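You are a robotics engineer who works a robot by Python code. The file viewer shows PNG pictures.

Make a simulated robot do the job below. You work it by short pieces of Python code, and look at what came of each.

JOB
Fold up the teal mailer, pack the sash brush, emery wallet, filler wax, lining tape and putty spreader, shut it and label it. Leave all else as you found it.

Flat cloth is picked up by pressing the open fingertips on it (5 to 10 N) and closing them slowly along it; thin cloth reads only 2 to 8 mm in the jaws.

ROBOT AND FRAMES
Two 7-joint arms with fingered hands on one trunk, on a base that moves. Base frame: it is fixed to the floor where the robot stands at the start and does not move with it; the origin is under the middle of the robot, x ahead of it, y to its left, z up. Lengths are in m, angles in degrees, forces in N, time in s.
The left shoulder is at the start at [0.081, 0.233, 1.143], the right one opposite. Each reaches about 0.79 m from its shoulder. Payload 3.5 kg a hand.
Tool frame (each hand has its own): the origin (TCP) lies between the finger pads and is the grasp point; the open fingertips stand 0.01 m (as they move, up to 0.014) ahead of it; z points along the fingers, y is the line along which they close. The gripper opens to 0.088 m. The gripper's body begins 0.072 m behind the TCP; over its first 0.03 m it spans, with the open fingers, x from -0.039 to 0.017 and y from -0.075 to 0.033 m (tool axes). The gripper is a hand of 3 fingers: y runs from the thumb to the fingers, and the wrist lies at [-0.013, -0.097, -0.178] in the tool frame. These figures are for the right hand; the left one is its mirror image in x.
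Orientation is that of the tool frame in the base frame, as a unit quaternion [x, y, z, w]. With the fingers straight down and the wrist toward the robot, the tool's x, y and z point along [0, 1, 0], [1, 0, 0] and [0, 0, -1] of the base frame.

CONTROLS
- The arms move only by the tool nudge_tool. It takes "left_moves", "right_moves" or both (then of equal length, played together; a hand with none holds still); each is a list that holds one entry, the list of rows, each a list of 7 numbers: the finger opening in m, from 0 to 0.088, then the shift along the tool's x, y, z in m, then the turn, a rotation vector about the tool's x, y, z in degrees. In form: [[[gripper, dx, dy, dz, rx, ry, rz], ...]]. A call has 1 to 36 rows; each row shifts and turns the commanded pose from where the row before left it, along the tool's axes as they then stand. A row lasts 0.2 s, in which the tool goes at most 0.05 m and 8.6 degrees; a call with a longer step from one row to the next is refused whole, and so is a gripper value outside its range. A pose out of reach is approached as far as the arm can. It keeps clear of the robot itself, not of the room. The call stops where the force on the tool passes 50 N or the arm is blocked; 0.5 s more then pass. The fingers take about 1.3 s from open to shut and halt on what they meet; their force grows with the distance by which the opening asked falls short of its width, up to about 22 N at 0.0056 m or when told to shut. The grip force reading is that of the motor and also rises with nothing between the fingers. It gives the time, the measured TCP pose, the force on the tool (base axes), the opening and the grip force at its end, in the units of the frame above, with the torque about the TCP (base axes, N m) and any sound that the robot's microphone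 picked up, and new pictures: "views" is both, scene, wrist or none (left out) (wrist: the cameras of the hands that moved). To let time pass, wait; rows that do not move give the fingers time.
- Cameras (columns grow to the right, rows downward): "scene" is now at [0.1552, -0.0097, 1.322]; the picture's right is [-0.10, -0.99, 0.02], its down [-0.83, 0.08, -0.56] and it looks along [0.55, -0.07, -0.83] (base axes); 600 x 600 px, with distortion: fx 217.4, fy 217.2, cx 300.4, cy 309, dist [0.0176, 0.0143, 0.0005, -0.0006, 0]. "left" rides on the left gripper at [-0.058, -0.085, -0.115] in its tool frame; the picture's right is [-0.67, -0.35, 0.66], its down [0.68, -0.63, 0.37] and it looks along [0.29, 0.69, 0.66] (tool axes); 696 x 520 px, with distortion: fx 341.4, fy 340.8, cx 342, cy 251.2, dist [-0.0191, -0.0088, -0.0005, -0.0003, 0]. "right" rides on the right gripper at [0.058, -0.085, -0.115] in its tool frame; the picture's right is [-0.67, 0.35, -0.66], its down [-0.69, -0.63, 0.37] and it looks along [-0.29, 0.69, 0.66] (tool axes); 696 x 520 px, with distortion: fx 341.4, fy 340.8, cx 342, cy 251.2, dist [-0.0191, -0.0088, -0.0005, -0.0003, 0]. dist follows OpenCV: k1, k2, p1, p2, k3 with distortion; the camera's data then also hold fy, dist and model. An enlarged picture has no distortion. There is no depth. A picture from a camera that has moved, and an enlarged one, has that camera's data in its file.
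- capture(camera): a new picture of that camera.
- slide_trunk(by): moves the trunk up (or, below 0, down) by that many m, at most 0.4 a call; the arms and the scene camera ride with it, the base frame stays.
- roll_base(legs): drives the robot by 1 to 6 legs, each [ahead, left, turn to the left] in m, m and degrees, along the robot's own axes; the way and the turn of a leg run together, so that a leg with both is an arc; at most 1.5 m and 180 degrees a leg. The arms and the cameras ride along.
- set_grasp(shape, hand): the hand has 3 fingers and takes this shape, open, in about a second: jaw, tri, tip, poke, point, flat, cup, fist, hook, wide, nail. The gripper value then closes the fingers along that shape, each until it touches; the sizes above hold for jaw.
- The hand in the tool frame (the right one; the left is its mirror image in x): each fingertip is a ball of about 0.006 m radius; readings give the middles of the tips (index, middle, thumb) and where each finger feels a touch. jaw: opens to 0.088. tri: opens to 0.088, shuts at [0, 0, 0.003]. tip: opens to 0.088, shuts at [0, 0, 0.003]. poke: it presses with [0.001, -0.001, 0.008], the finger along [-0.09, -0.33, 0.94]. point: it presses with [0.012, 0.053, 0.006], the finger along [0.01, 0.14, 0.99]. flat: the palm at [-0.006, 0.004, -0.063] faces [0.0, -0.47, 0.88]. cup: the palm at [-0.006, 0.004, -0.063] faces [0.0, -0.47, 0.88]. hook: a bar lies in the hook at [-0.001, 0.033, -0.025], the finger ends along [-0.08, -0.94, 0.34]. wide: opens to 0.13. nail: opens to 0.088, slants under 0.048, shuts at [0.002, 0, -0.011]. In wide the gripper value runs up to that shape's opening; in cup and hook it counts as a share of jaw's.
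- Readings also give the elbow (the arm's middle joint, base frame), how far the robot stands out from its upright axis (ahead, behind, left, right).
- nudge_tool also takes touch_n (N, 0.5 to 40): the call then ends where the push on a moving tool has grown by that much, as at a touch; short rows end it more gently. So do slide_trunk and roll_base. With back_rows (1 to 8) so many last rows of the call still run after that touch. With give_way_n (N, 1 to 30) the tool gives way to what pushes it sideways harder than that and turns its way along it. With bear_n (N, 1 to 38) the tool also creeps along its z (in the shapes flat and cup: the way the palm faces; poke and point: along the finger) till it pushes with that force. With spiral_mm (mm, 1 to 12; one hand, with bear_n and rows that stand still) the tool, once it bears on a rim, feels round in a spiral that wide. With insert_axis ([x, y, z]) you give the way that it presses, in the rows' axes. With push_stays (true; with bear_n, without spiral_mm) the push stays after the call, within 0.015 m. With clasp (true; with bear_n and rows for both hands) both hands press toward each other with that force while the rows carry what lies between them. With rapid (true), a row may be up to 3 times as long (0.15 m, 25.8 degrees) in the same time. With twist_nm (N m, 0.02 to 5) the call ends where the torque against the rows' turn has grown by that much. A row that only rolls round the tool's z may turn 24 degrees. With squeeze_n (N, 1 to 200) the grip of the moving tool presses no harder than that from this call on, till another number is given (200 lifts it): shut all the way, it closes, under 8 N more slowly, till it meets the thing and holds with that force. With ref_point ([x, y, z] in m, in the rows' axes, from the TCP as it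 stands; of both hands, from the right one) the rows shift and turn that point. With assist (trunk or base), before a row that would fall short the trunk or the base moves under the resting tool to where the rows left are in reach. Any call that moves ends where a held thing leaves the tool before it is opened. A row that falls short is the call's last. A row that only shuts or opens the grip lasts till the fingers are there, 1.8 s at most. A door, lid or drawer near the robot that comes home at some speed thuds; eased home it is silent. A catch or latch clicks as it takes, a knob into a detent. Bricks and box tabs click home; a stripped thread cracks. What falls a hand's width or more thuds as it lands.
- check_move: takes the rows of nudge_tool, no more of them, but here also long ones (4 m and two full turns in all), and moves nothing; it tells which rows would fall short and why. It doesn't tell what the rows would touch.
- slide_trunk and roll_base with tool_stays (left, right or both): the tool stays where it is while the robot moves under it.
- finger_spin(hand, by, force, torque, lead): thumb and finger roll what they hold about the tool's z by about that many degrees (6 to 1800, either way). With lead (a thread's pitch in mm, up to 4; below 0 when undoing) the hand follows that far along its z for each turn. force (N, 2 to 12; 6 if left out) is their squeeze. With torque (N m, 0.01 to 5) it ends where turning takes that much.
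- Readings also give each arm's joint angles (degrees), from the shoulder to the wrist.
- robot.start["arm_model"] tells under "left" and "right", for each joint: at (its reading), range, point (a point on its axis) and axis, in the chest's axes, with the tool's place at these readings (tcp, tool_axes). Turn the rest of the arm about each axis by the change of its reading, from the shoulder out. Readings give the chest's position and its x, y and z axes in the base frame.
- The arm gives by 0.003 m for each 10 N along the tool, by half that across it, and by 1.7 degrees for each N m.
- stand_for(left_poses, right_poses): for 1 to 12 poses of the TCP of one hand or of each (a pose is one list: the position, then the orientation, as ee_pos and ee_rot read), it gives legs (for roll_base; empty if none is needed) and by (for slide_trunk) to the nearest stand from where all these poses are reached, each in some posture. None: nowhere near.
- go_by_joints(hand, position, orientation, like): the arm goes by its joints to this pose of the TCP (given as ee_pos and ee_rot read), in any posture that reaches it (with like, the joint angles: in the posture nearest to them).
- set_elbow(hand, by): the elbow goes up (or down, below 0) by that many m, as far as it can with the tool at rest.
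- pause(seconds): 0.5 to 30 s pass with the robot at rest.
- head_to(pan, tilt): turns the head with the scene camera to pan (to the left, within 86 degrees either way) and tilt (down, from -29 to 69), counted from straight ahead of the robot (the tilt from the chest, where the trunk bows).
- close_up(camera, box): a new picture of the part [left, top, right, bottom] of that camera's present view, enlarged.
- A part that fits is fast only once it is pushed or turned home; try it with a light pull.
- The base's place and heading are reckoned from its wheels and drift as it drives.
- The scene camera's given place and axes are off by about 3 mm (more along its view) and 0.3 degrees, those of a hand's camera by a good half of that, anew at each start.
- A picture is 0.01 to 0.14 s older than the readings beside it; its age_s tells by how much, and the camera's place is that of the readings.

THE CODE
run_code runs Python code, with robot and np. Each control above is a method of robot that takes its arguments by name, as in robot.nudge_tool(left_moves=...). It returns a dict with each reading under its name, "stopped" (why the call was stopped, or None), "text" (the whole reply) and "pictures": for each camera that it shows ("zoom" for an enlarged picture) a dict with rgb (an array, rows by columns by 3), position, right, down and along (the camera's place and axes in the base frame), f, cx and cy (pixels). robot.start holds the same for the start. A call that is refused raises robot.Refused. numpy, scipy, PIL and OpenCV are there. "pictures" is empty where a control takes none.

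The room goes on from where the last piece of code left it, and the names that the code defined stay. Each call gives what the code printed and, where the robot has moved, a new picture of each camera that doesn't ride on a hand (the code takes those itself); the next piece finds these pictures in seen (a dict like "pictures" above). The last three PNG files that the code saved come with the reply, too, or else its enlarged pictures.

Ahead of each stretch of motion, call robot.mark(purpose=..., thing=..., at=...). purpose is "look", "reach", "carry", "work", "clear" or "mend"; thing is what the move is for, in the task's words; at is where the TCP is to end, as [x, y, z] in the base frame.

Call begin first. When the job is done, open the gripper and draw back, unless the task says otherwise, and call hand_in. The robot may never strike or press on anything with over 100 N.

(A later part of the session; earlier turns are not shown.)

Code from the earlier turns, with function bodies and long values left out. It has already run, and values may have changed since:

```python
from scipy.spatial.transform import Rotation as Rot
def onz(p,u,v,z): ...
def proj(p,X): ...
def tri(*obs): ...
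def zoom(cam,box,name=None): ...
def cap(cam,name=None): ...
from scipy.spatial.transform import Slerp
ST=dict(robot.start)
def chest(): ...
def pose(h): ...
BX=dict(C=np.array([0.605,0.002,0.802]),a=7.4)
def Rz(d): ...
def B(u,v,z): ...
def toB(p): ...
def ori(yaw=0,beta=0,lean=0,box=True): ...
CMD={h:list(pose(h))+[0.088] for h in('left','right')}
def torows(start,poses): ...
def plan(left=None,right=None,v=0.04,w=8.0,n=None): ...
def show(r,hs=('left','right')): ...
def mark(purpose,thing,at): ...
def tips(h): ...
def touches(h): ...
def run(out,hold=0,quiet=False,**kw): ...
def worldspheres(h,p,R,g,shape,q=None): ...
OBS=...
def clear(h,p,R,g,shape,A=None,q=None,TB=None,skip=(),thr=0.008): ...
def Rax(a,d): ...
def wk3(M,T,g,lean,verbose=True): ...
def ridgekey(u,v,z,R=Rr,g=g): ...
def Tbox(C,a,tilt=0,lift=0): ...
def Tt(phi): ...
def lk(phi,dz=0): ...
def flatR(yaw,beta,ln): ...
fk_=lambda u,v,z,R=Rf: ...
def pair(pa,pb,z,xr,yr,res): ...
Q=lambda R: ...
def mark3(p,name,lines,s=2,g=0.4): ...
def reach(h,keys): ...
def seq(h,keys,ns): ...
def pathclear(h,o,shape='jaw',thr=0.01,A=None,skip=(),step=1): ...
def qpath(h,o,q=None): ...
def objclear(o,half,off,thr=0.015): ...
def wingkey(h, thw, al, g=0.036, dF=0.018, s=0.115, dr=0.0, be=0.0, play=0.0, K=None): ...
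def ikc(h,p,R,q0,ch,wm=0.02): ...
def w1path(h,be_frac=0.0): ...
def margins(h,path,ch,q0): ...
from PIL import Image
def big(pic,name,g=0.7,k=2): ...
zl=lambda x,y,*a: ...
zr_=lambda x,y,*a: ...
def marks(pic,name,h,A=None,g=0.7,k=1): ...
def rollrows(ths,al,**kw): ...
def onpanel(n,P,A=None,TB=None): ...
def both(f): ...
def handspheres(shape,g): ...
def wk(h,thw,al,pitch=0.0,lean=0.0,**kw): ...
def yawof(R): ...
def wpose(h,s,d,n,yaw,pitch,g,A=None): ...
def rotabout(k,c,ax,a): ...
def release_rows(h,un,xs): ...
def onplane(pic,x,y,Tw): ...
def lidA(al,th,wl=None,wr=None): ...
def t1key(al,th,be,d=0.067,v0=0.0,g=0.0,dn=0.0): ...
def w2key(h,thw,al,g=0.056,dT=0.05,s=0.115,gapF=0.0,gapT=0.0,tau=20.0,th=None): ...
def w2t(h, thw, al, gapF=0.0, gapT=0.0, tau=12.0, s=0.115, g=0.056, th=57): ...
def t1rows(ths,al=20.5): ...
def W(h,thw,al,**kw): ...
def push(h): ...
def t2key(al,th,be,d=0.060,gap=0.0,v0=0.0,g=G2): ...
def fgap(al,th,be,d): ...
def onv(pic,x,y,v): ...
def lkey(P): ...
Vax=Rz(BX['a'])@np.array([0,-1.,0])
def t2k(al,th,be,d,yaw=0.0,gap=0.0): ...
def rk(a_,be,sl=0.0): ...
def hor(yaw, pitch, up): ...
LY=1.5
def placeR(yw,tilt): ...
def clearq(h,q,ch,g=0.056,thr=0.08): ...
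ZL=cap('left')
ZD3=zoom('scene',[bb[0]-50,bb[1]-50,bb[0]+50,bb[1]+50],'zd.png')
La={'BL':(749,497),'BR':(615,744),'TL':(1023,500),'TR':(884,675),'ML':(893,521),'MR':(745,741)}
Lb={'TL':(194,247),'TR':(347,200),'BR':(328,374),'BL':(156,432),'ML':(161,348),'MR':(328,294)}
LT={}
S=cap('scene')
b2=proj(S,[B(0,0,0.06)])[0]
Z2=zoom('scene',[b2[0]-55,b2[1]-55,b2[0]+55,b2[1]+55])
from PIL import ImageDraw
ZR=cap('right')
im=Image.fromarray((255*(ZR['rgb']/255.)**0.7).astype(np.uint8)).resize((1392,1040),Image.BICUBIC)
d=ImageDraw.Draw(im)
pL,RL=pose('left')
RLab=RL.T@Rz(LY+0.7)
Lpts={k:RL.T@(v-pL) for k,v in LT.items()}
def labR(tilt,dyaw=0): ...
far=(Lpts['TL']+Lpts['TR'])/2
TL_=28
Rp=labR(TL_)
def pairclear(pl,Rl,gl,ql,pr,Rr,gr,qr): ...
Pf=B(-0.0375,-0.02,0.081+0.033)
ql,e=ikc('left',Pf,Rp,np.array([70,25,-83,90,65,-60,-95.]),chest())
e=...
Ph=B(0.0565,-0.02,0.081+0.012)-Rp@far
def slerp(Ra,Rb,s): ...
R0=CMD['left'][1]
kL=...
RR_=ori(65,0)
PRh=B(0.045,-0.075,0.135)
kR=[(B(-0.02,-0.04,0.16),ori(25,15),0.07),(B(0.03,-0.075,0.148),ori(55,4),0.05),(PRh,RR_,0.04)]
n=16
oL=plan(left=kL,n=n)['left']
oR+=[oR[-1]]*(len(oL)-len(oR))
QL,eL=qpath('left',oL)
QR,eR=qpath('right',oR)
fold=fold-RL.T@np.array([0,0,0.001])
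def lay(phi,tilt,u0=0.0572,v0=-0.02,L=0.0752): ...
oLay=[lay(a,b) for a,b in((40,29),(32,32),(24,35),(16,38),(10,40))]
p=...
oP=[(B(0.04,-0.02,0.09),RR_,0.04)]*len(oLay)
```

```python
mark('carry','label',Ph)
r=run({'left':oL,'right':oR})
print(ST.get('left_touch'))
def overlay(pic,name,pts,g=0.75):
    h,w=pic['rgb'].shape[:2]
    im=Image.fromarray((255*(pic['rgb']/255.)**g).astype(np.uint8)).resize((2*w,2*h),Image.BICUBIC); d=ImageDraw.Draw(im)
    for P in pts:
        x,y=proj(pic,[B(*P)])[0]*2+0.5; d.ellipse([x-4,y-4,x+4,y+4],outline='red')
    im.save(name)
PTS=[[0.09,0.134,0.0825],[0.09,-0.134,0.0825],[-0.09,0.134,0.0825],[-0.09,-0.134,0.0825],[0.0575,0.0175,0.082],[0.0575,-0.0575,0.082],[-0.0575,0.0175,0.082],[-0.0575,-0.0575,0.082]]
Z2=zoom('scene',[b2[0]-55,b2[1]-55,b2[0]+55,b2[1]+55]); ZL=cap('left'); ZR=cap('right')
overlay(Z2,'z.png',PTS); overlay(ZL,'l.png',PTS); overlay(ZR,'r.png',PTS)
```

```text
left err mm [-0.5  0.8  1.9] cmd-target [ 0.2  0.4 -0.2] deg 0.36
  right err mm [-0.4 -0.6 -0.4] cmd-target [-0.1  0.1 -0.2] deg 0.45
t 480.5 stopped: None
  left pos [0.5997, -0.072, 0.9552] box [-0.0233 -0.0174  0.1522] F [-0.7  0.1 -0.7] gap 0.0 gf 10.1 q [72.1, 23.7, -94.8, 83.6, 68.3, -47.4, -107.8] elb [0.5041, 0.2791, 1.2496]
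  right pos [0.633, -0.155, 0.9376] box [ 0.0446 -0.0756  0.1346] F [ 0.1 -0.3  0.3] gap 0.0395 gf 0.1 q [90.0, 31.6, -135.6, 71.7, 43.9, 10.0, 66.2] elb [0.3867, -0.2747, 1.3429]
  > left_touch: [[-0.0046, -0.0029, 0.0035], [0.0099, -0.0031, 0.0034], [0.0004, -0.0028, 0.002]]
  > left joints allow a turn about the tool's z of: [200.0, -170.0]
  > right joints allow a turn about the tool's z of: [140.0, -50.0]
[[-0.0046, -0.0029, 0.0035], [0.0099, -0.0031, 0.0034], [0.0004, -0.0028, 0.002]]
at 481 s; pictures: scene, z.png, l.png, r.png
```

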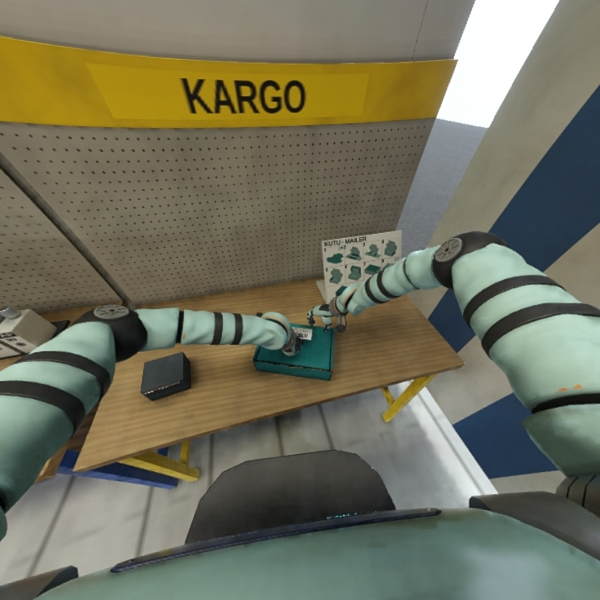

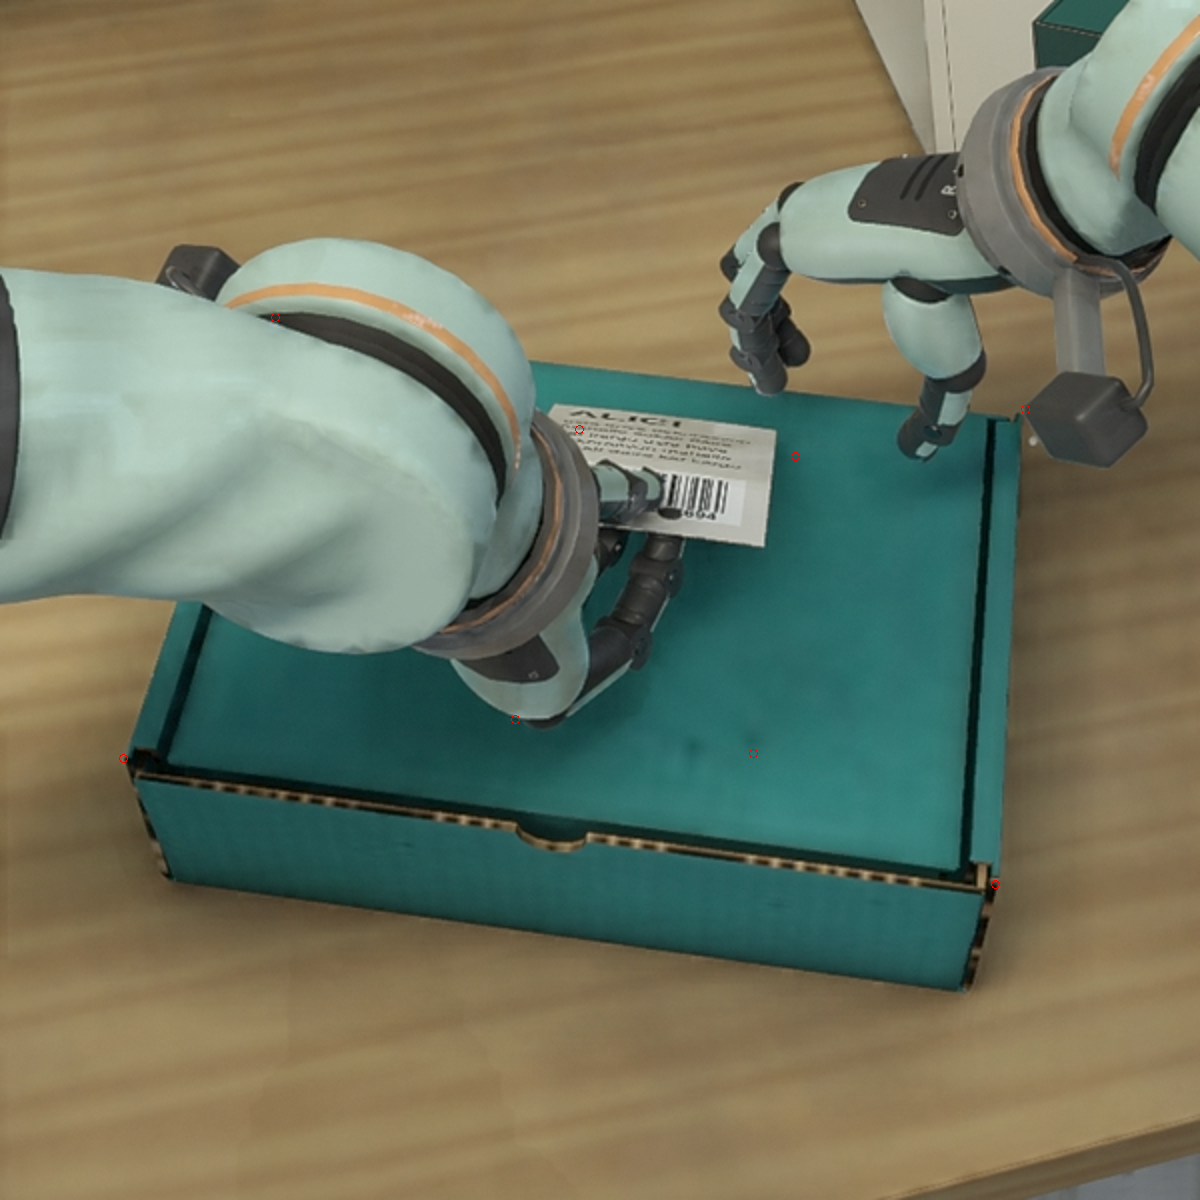

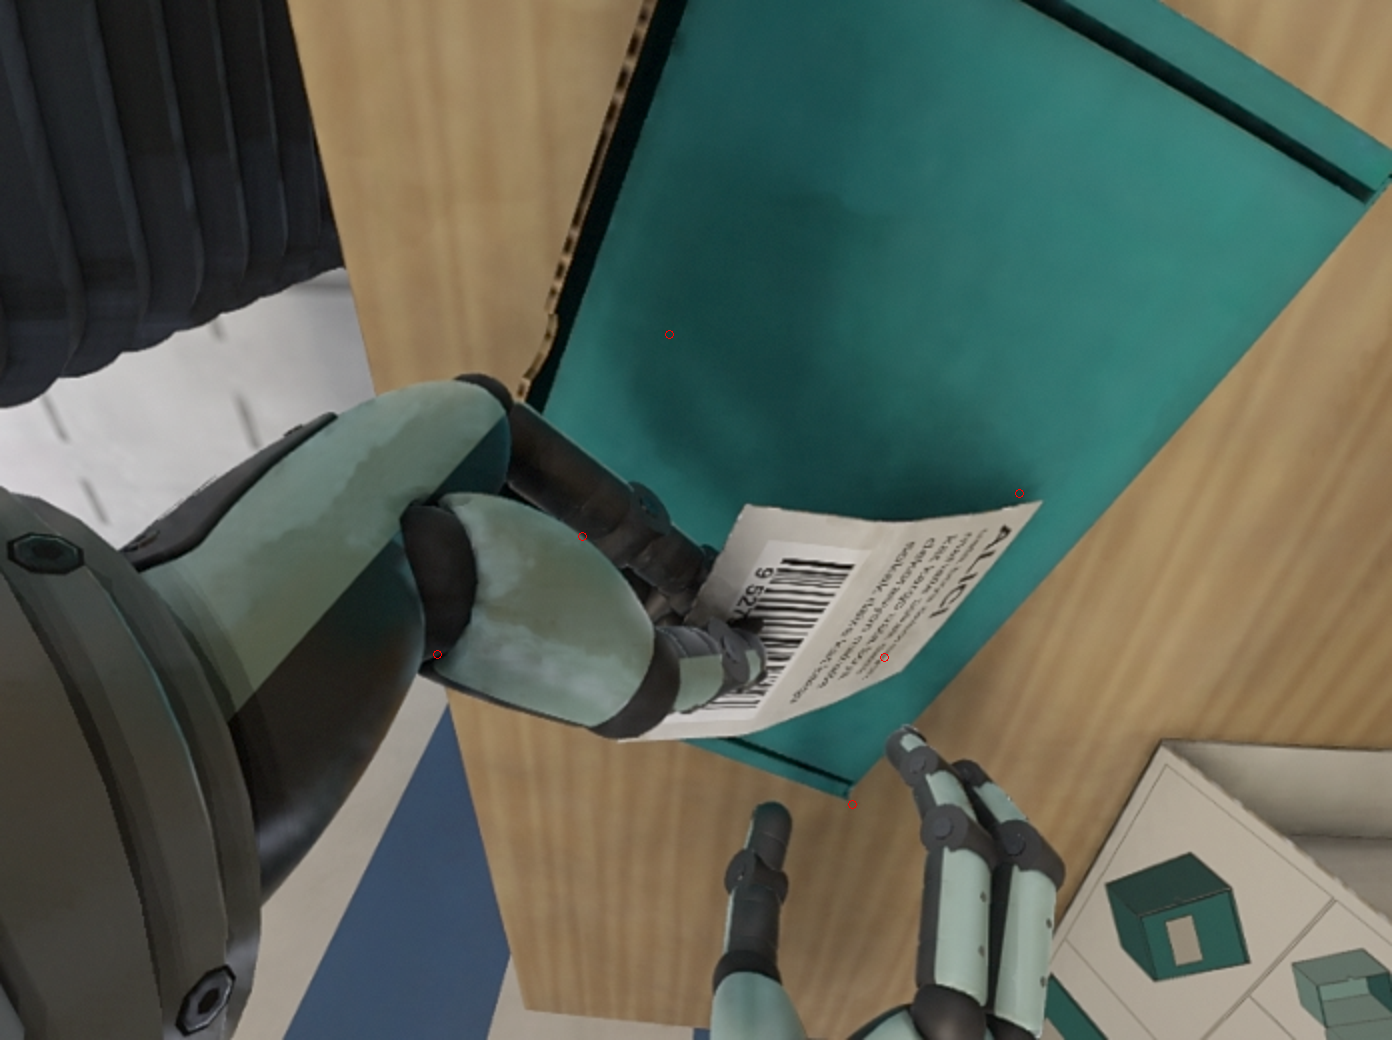

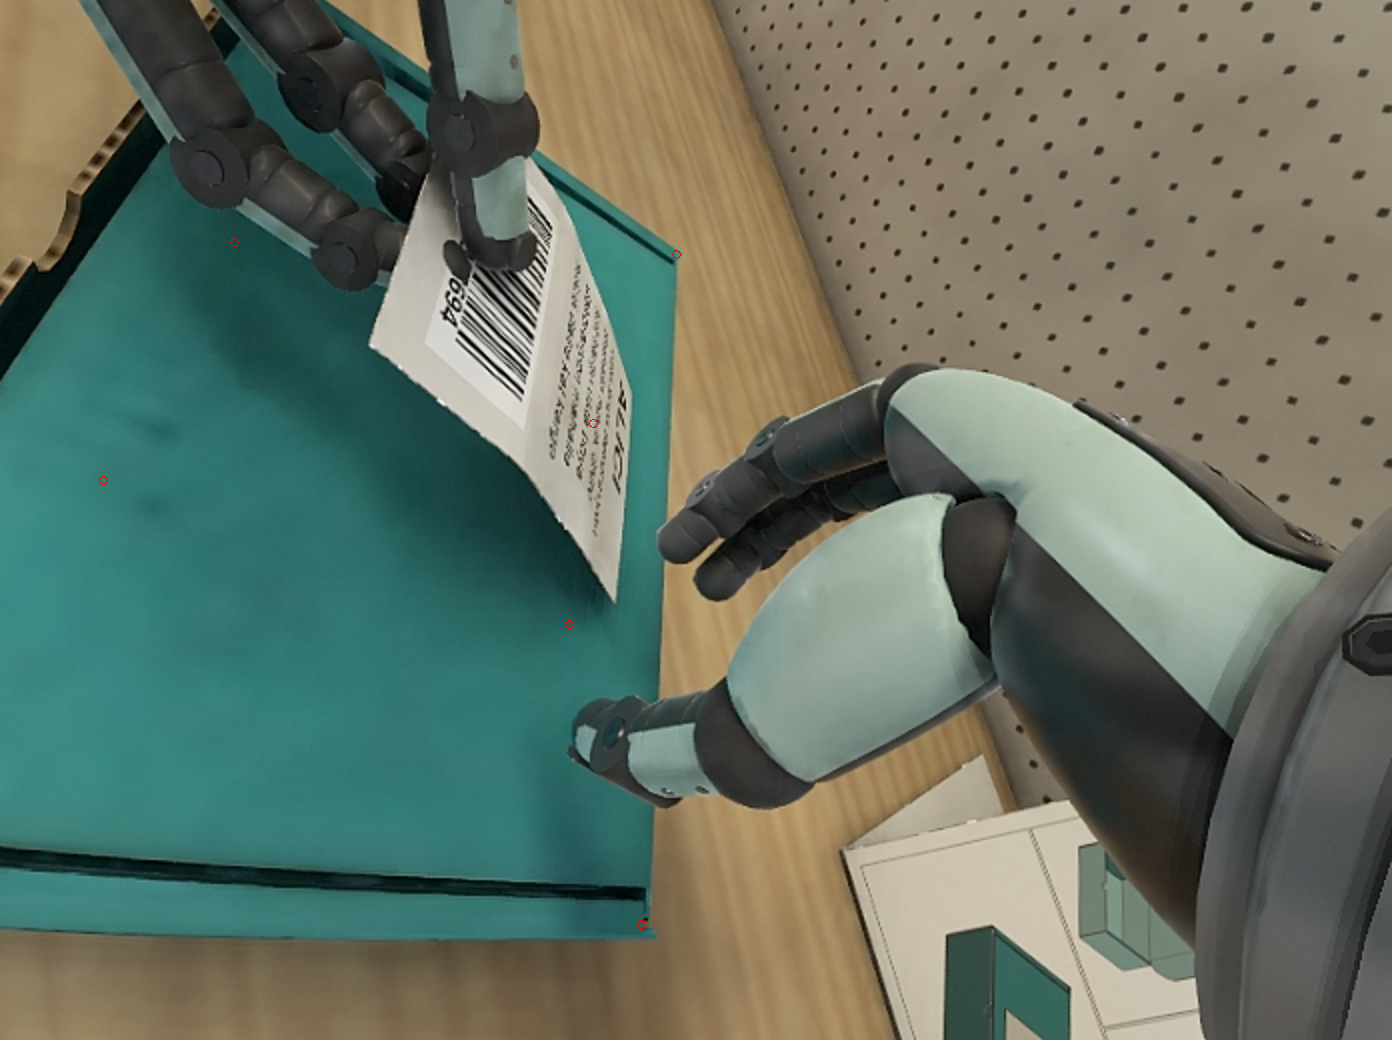

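```python
def T2(*obs):
    X,e=tri(*[(p,x/2-.25,y/2-.25) for p,x,y in obs]); return toB(X).round(4),e
print('TL',T2((Z2,553,404),(ZL,1042,500),(ZR,632,390)))
print('TR',T2((Z2,776,430),(ZL,884,677),(ZR,615,601)))
print('BR',T2((Z2,764,547),(ZL,617,742),(ZR,369,345)))
print('MR',T2((ZL,755,733),(ZR,524,468)))
print('lid back right',T2((Z2,992,418),(ZL,852,783),(ZR,646,885)))
print('lid back left',T2((ZL,1368,205),(ZR,677,265)))
for nm,x,y in (('FL',168,762),('FR',958,869),('BR',992,418),('notchL',517,826),('notchR',587,836)): print(nm,toB(onz(Z2,x/2-.25,y/2-.25,0.803+0.082)).round(4))
print('notch',T2((Z2,517,826),(ZL,550,315),(ZR,75,192)),T2((Z2,587,836),(ZL,527,382),(ZR,30,264)))
print(np.round([toB(t) for t in tips('left')],4))
```

```text
TL (array([0.0571, 0.0244, 0.0976]), [0.0023, 0.0027, 0.004])
TR (array([ 0.0559, -0.0531,  0.0988]), [0.0028, 0.0041, 0.005])
BR (array([-0.0311, -0.0551,  0.1572]), [0.0014, 0.0012, 0.0024])
MR (array([ 0.0058, -0.054 ,  0.1414]), [0.0019, 0.0019])
lid back right (array([ 0.0862, -0.1238,  0.0821]), [0.0016, 0.0026, 0.004])
lid back left (array([0.0839, 0.119 , 0.0858]), [0.0034, 0.0034])
FL [-0.0887  0.1204  0.082 ]
FR [-0.0866 -0.1226  0.082 ]
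BR [ 0.0847 -0.1228  0.082 ]
notchL [-0.0932  0.01    0.082 ]
notchR [-0.0932 -0.0115  0.082 ]
notch (array([-0.0908,  0.0095,  0.0807]), [0.0018, 0.0016, 0.0009]) (array([-0.0904, -0.0127,  0.0793]), [0.002, 0.0017, 0.0013])
[[-0.0191 -0.0137  0.1501]
 [-0.0245 -0.0279  0.1516]
 [-0.0178 -0.018   0.1578]]
at 481 s; pictures: none, as the robot has not moved
```

```python
def lay(phi,tilt,u0=0.056,v0=-0.0235,L=0.0752,dy=-1.2):
    R=labR(tilt,dy); F=B(u0-L*np.cos(np.radians(phi)),v0,0.0822+L*np.sin(np.radians(phi))); return (F-R@fold,R,0.0)
oLay=[lay(a,b) for a,b in((44,28.5),(39,29.5),(33,32),(26,34.5),(19,37),(14,39),(11,40))]
oLay[0]=(oLay[0][0]+B(0,0.001,0.002)-B(0,0,0),)+oLay[0][1:]
for p,R,g in oLay: print(toB(p).round(4),clear('left',p,R,0.0,'jaw',thr=0.015)[:2])
RR_=ori(70,0)
oP=plan(right=[(B(0.042,-0.06,0.133),ori(67,0),0.04),(B(0.036,-0.021,0.112),RR_,0.04)],n=7)['right']
QL,_=qpath('left',oLay); QR,_=qpath('right',oP)
print([pairclear(a[0],a[1],0,qa,b[0],b[1],b[2],qb) for a,qa,b,qb in zip(oLay,QL,oP,QR)])
t=robot.check_move(left_moves=[torows(CMD['left'],oLay)],right_moves=[torows(CMD['right'],oP)])['text']; print(t)
if t.startswith('every'):
    mark('carry','label',oLay[-1][0])
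    r=run({'left':oLay,'right':oP})
    print(touches('left'),touches('right'))
    Z2=zoom('scene',[b2[0]-55,b2[1]-55,b2[0]+55,b2[1]+55]); ZL=cap('left'); ZR=cap('right')
    overlay(Z2,'z.png',PTS); overlay(ZL,'l.png',PTS); overlay(ZR,'r.png',PTS)
```

```text
[-0.0252 -0.0206  0.1456] []
[-0.0294 -0.0216  0.1392] []
[-0.0335 -0.0216  0.134 ] []
[-0.0376 -0.0216  0.1271] []
[-0.0405 -0.0216  0.1197] [(14.2, 'iknu', 'lid')]
[-0.0419 -0.0216  0.1143] [(10.3, 'iknu', 'lid'), (11.7, 'iknu', 'tuck')]
[-0.0425 -0.0216  0.1109] [(7.7, 'iknu', 'lid'), (9.0, 'iknu', 'tuck')]
[(0.059, 'ttip', 'imid'), (0.06, 'ttip', 'imid'), (0.062, 'ttip', 'imid'), (0.063, 'ttip', 'ttip'), (0.061, 'ttip', 'ttip'), (0.055, 'flange', 'cam'), (0.049, 'flange', 'cam')]
every row is in reach
left fingertips at the last pose, as now bent (base frame): [[0.586, -0.065, 0.911], [0.575, -0.075, 0.914], [0.586, -0.07, 0.918]]
right fingertips at the last pose, as now bent (base frame): [[0.666, -0.081, 0.912], [0.676, -0.092, 0.912], [0.631, -0.12, 0.913]]
  left err mm [ 1.1 -0.5  0.6] cmd-target [ 0.4  0.6 -0.2] deg 0.46
  right err mm [-0.1  1.3 -0.5] cmd-target [-0.1  0.3  0.2] deg 0.41
t 482.4 stopped: None
  left pos [0.5814, -0.0678, 0.9145] box [-0.0414 -0.0222  0.1115] F [0.4 0.5 0.3] gap 0.0 gf 10.2 q [70.8, 19.8, -95.6, 74.6, 89.3, -48.4, -123.4] elb [0.4968, 0.2617, 1.2384]
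  right pos [0.6511, -0.1014, 0.9145] box [ 0.0359 -0.0197  0.1115] F [ 0.3  0.4 -0.3] gap 0.0395 gf 0.1 q [88.6, 19.7, -140.0, 60.6, 42.4, 15.7, 70.0] elb [0.4054, -0.2208, 1.3152]
  > left_touch: [[-0.0055, -0.0028, 0.0026], [0.0105, -0.0032, 0.0027], [0.0, -0.0028, 0.0034]]
  > left joints allow a turn about the tool's z of: [200.0, -180.0]
  > right joints allow a turn about the tool's z of: [40.0, -30.0]
[array([-0.0363, -0.018 ,  0.1108]), array([-0.0404, -0.0329,  0.1149]), array([-0.0372, -0.0234,  0.1117])] []
at 482 s; pictures: scene, z.png, l.png, r.png
```

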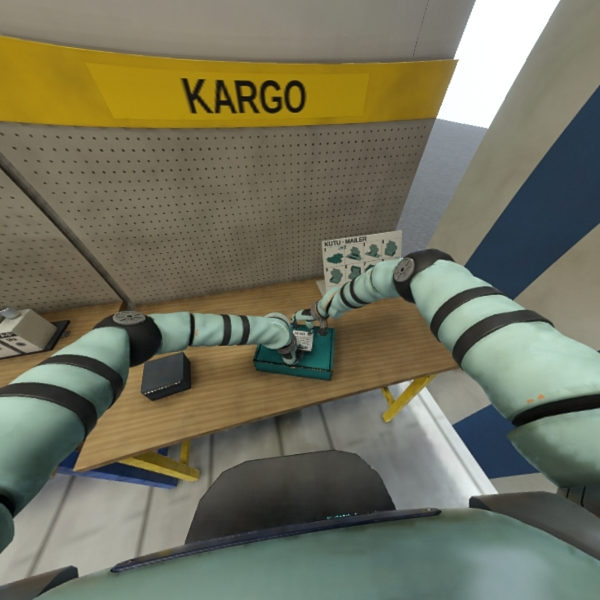

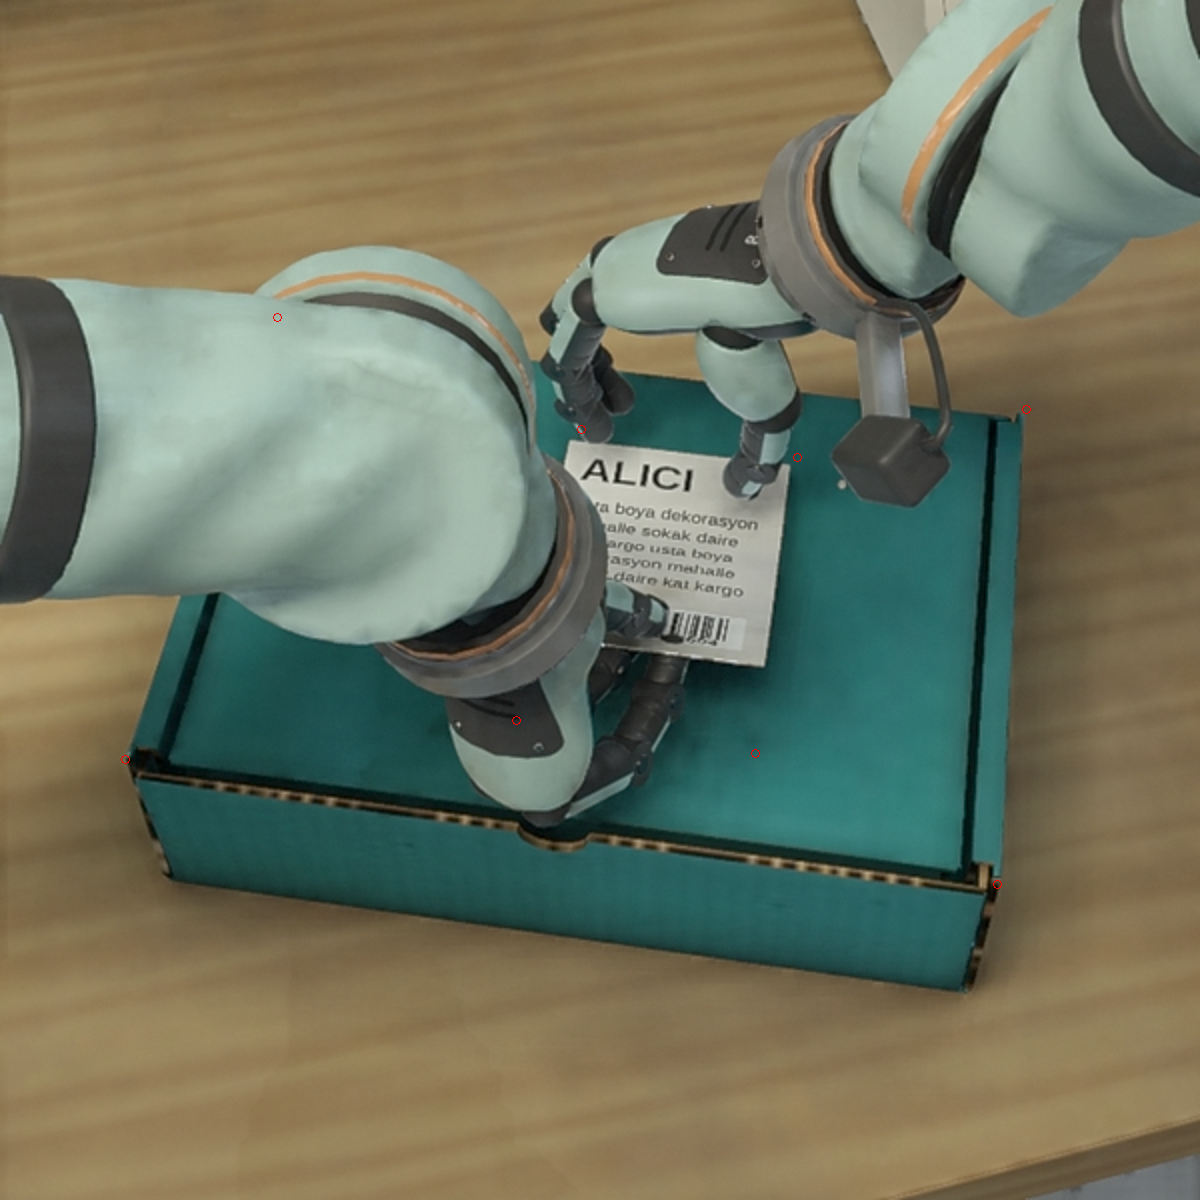

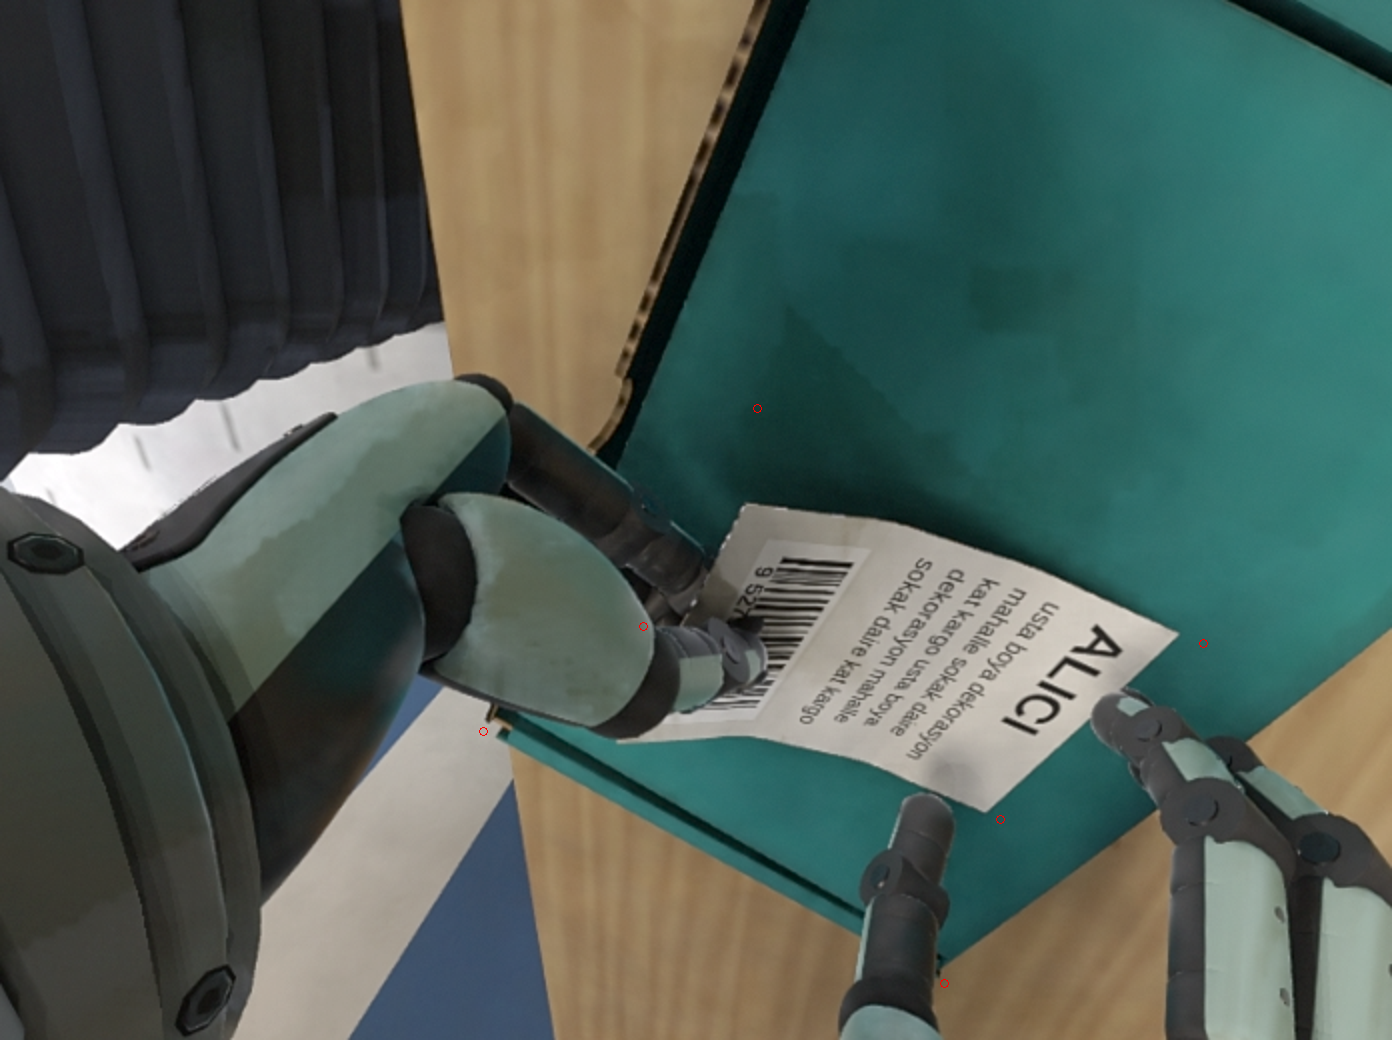

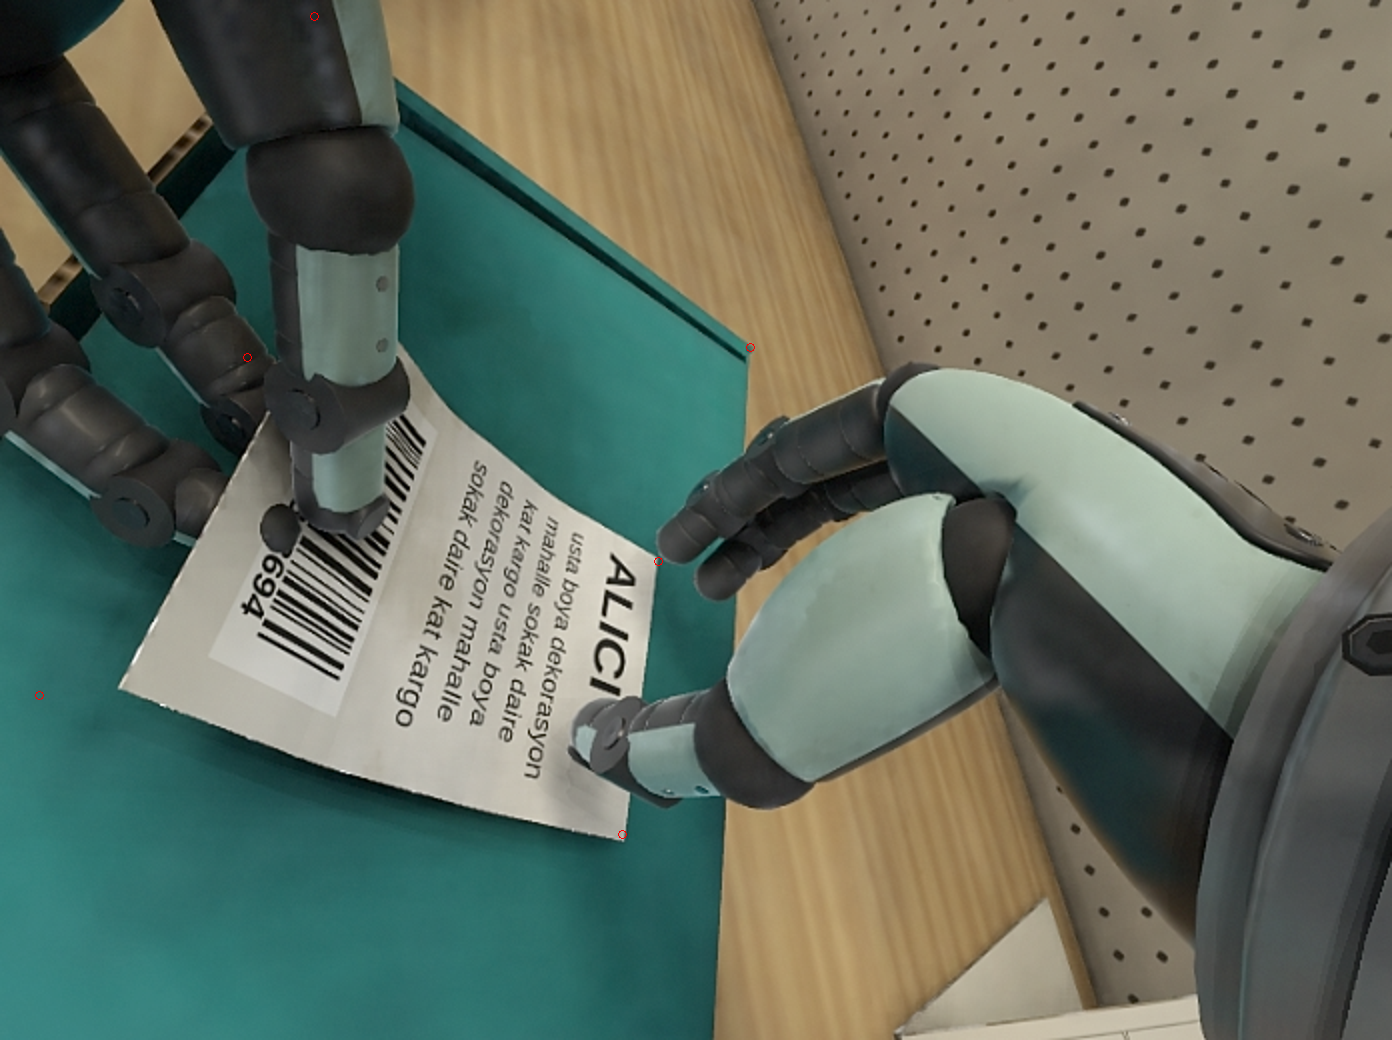

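```python
o=plan(right=[(B(0.034,-0.0205,0.095),RR_,0.04),(B(0.034,-0.0205,0.082),RR_,0.04)],n=6)['right']
mark('work','label',B(0.034,-0.0205,0.089))
r=run({'right':o},touch_n=7)
show(r,('left',))
print(touches('left'),touches('right'))
Z2=zoom('scene',[b2[0]-55,b2[1]-55,b2[0]+55,b2[1]+55]); ZL=cap('left'); ZR=cap('right')
overlay(ZL,'l.png',PTS); overlay(ZR,'r.png',PTS)
```

```text
right err mm [0.4 0.9 9.2] cmd-target [-0.3  0.3  8. ] deg 0.48
t 484.2 stopped: stopped in row 6 (right hand): the force on the tool changed by as much as was asked; the commanded pose now lies on the row's line, as far along as the tool got
  right pos [0.6498, -0.1006, 0.8942] box [ 0.0344 -0.0196  0.0912] F [-0.6  0.5  0.1] gap 0.0397 gf 0.0 q [84.0, 18.6, -137.5, 55.9, 35.5, 15.4, 74.0] elb [0.4006, -0.2222, 1.2926]
  > left_touch: [[-0.0056, -0.0028, 0.003], [0.0106, -0.003, 0.0027], [0.0002, -0.0031, 0.0038]]
  > right joints allow a turn about the tool's z of: [60.0, -30.0]
  > stopped in row 6 (right hand): the force on the tool changed by as much as was asked; the commanded pose now lies on the row's line, as far along as the tool got
t 484.2 stopped: stopped in row 6 (right hand): the force on the tool changed by as much as was asked; the commanded pose now lies on the row's line, as far along as the tool got
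  left pos [0.5813, -0.0679, 0.9143] box [-0.0415 -0.0223  0.1113] F [ 1.2  0.5 -0.4] gap 0.0 gf 9.1 q [70.7, 19.7, -95.7, 74.4, 89.2, -48.3, -123.5] elb [0.4922, 0.2653, 1.2358]
  > left_touch: [[-0.0056, -0.0028, 0.003], [0.0106, -0.003, 0.0027], [0.0002, -0.0031, 0.0038]]
  > right joints allow a turn about the tool's z of: [60.0, -30.0]
  > stopped in row 6 (right hand): the force on the tool changed by as much as was asked; the commanded pose now lies on the row's line, as far along as the tool got
[array([-0.036 , -0.0182,  0.1104]), array([-0.0406, -0.0331,  0.1145]), array([-0.0368, -0.0239,  0.1115])] []
at 484 s; pictures: scene, l.png, r.png
```

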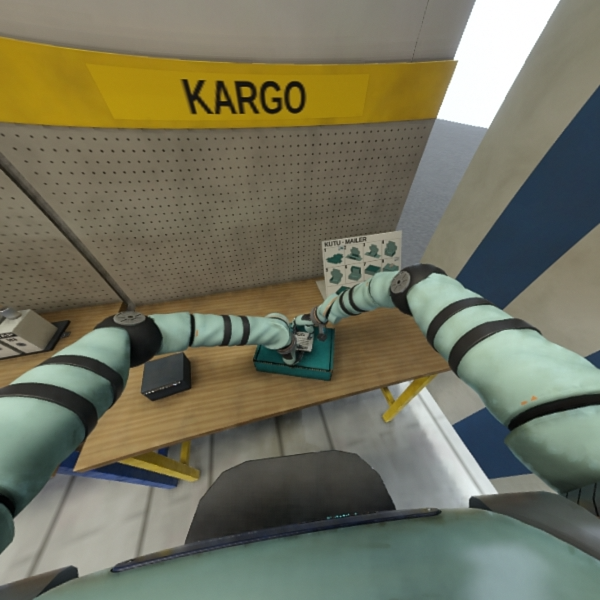

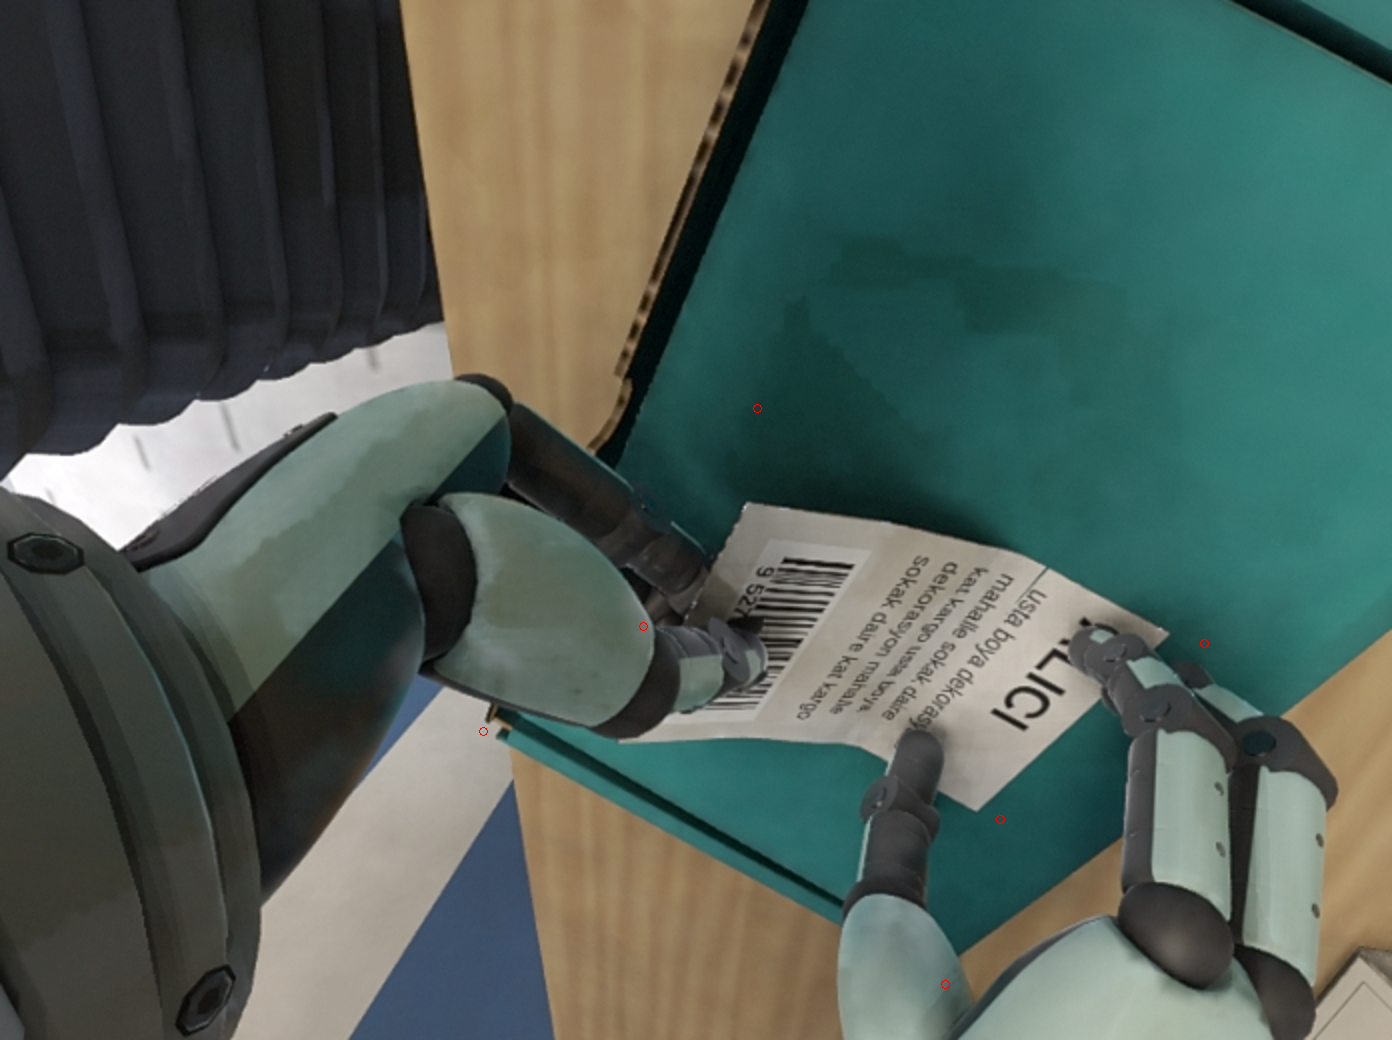

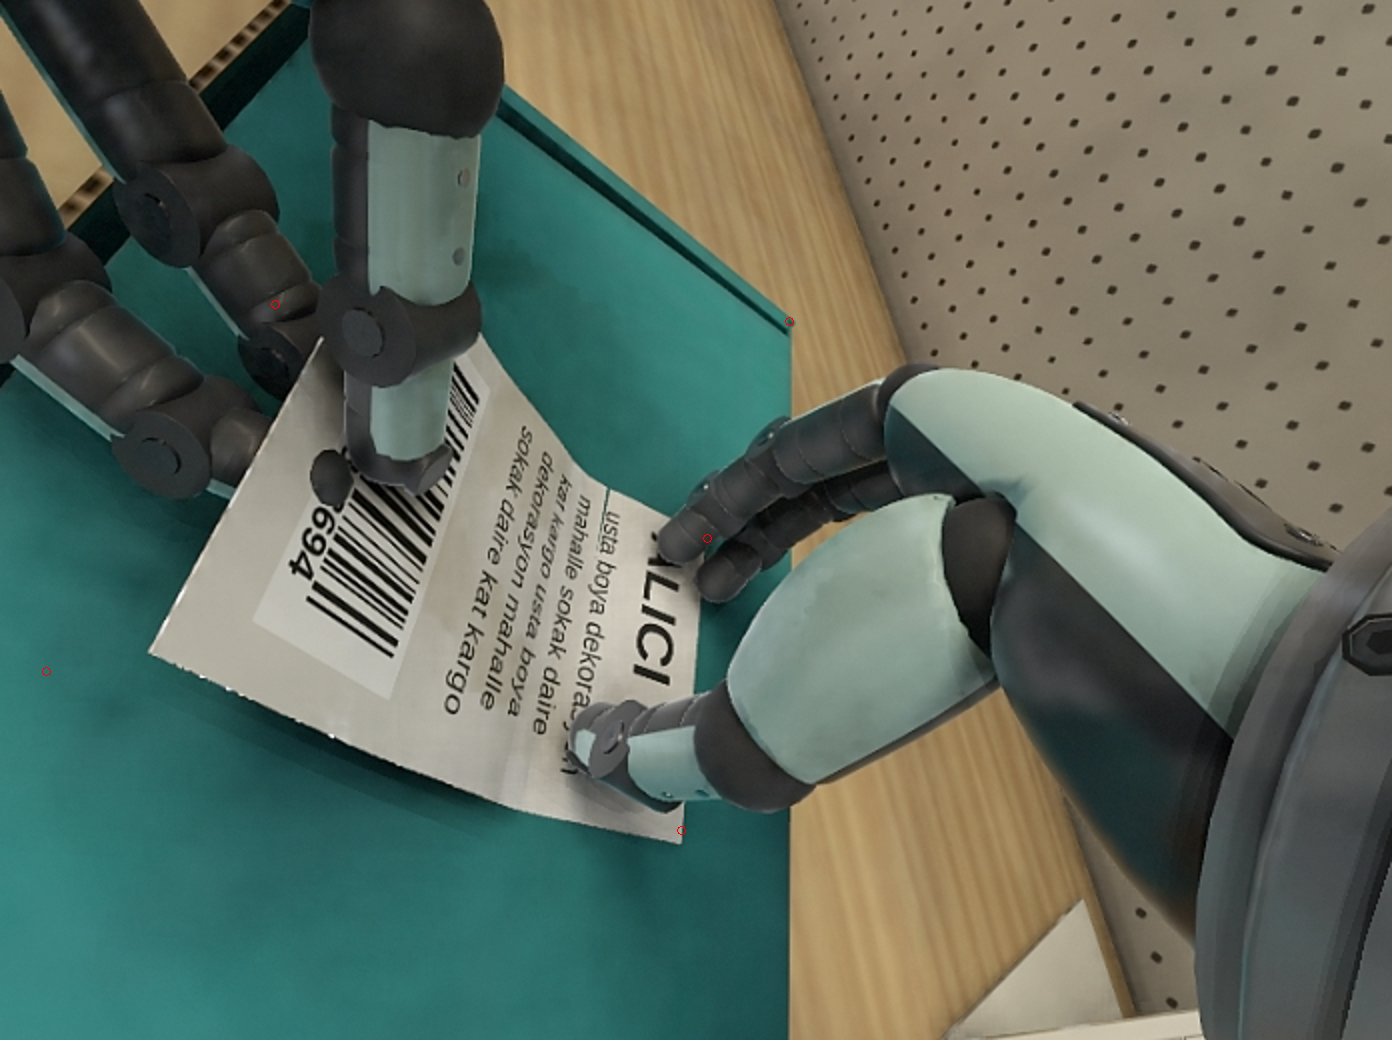

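```python
pl,Rl,_=CMD['left']; pl=np.array(pl); dB=lambda u,v,z:B(u,v,z)-B(0,0,0)
pr=np.array(CMD['right'][0])+[0,0,-0.003]
oL=[(pl,Rl,0.0),(pl,Rl,0.022),(pl,Rl,0.022),(pl+dB(-0.008,0.001,0.003),Rl,0.022),(pl+dB(-0.02,0.003,0.006),Rl,0.022),(pl+dB(-0.035,0.007,0.009),Rl,0.024),(pl+dB(-0.052,0.018,0.016),Rl,0.028),(pl+dB(-0.072,0.045,0.03),Rl,0.034),(pl+dB(-0.09,0.08,0.045),Rl,0.04),(pl+dB(-0.10,0.115,0.055),Rl,0.044)]
oR=[(pr,RR_,0.04)]*len(oL)
pathclear('left',oL,thr=0.006)
t=robot.check_move(left_moves=[torows(CMD['left'],oL)])['text']; print(t)
if t.startswith('every'):
    mark('clear','label',oL[-1][0])
    r=run({'left':oL,'right':oR})
    print(touches('left'),touches('right'))
    Z2=zoom('scene',[b2[0]-55,b2[1]-55,b2[0]+55,b2[1]+55]); ZL=cap('left'); ZR=cap('right')
    overlay(Z2,'z.png',PTS); overlay(ZL,'l.png',PTS); overlay(ZR,'r.png',PTS)
```

```text
left 1 [ 0.581 -0.066  0.914] [(4.8, 'itip', 'lid'), (5.5, 'iknu', 'lid'), (5.9, 'imid', 'lid')] 0.0
left 2 [ 0.581 -0.066  0.914] [(4.8, 'itip', 'lid'), (5.5, 'iknu', 'lid'), (5.9, 'imid', 'lid')] 0.0
left q end [  72.   50.  -99.  111.   79.  -48. -114.]
every row is in reach
left fingertips at the last pose, as now bent (base frame): [[0.549, 0.082, 0.965], [0.539, 0.072, 0.969], [0.55, 0.077, 0.973]]
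  left err mm [-0.5  0.9  0.1] cmd-target [-0.1 -1.6  0.7] deg 0.34
  right err mm [0.6 0.8 4. ] cmd-target [ 0.4  0.2 -0.1] deg 0.72
t 488.4 stopped: None
  left pos [0.5458, 0.0828, 0.9688] box [-0.1427  0.0949  0.1658] F [ 0.2 -0.4  0.1] gap 0.0431 gf 0.0 q [72.4, 50.3, -99.8, 111.6, 77.8, -47.1, -112.6] elb [0.4974, 0.4095, 1.3009]
  right pos [0.6498, -0.1004, 0.894] box [ 0.0343 -0.0194  0.091 ] F [-1.1 -0.8  6.7] gap 0.0396 gf 0.0 q [83.7, 18.5, -137.3, 55.5, 35.2, 15.2, 73.4] elb [0.401, -0.2182, 1.2875]
  > right_touch: [-, [-0.0089, 0.0247, 0.01], -]
  > left joints allow a turn about the tool's z of: [200.0, -220.0]
  > right joints allow a turn about the tool's z of: [120.0, -30.0]
[] [None, array([0.0511, 0.0009, 0.0813]), None]
at 488 s; pictures: scene, z.png, l.png, r.png
```

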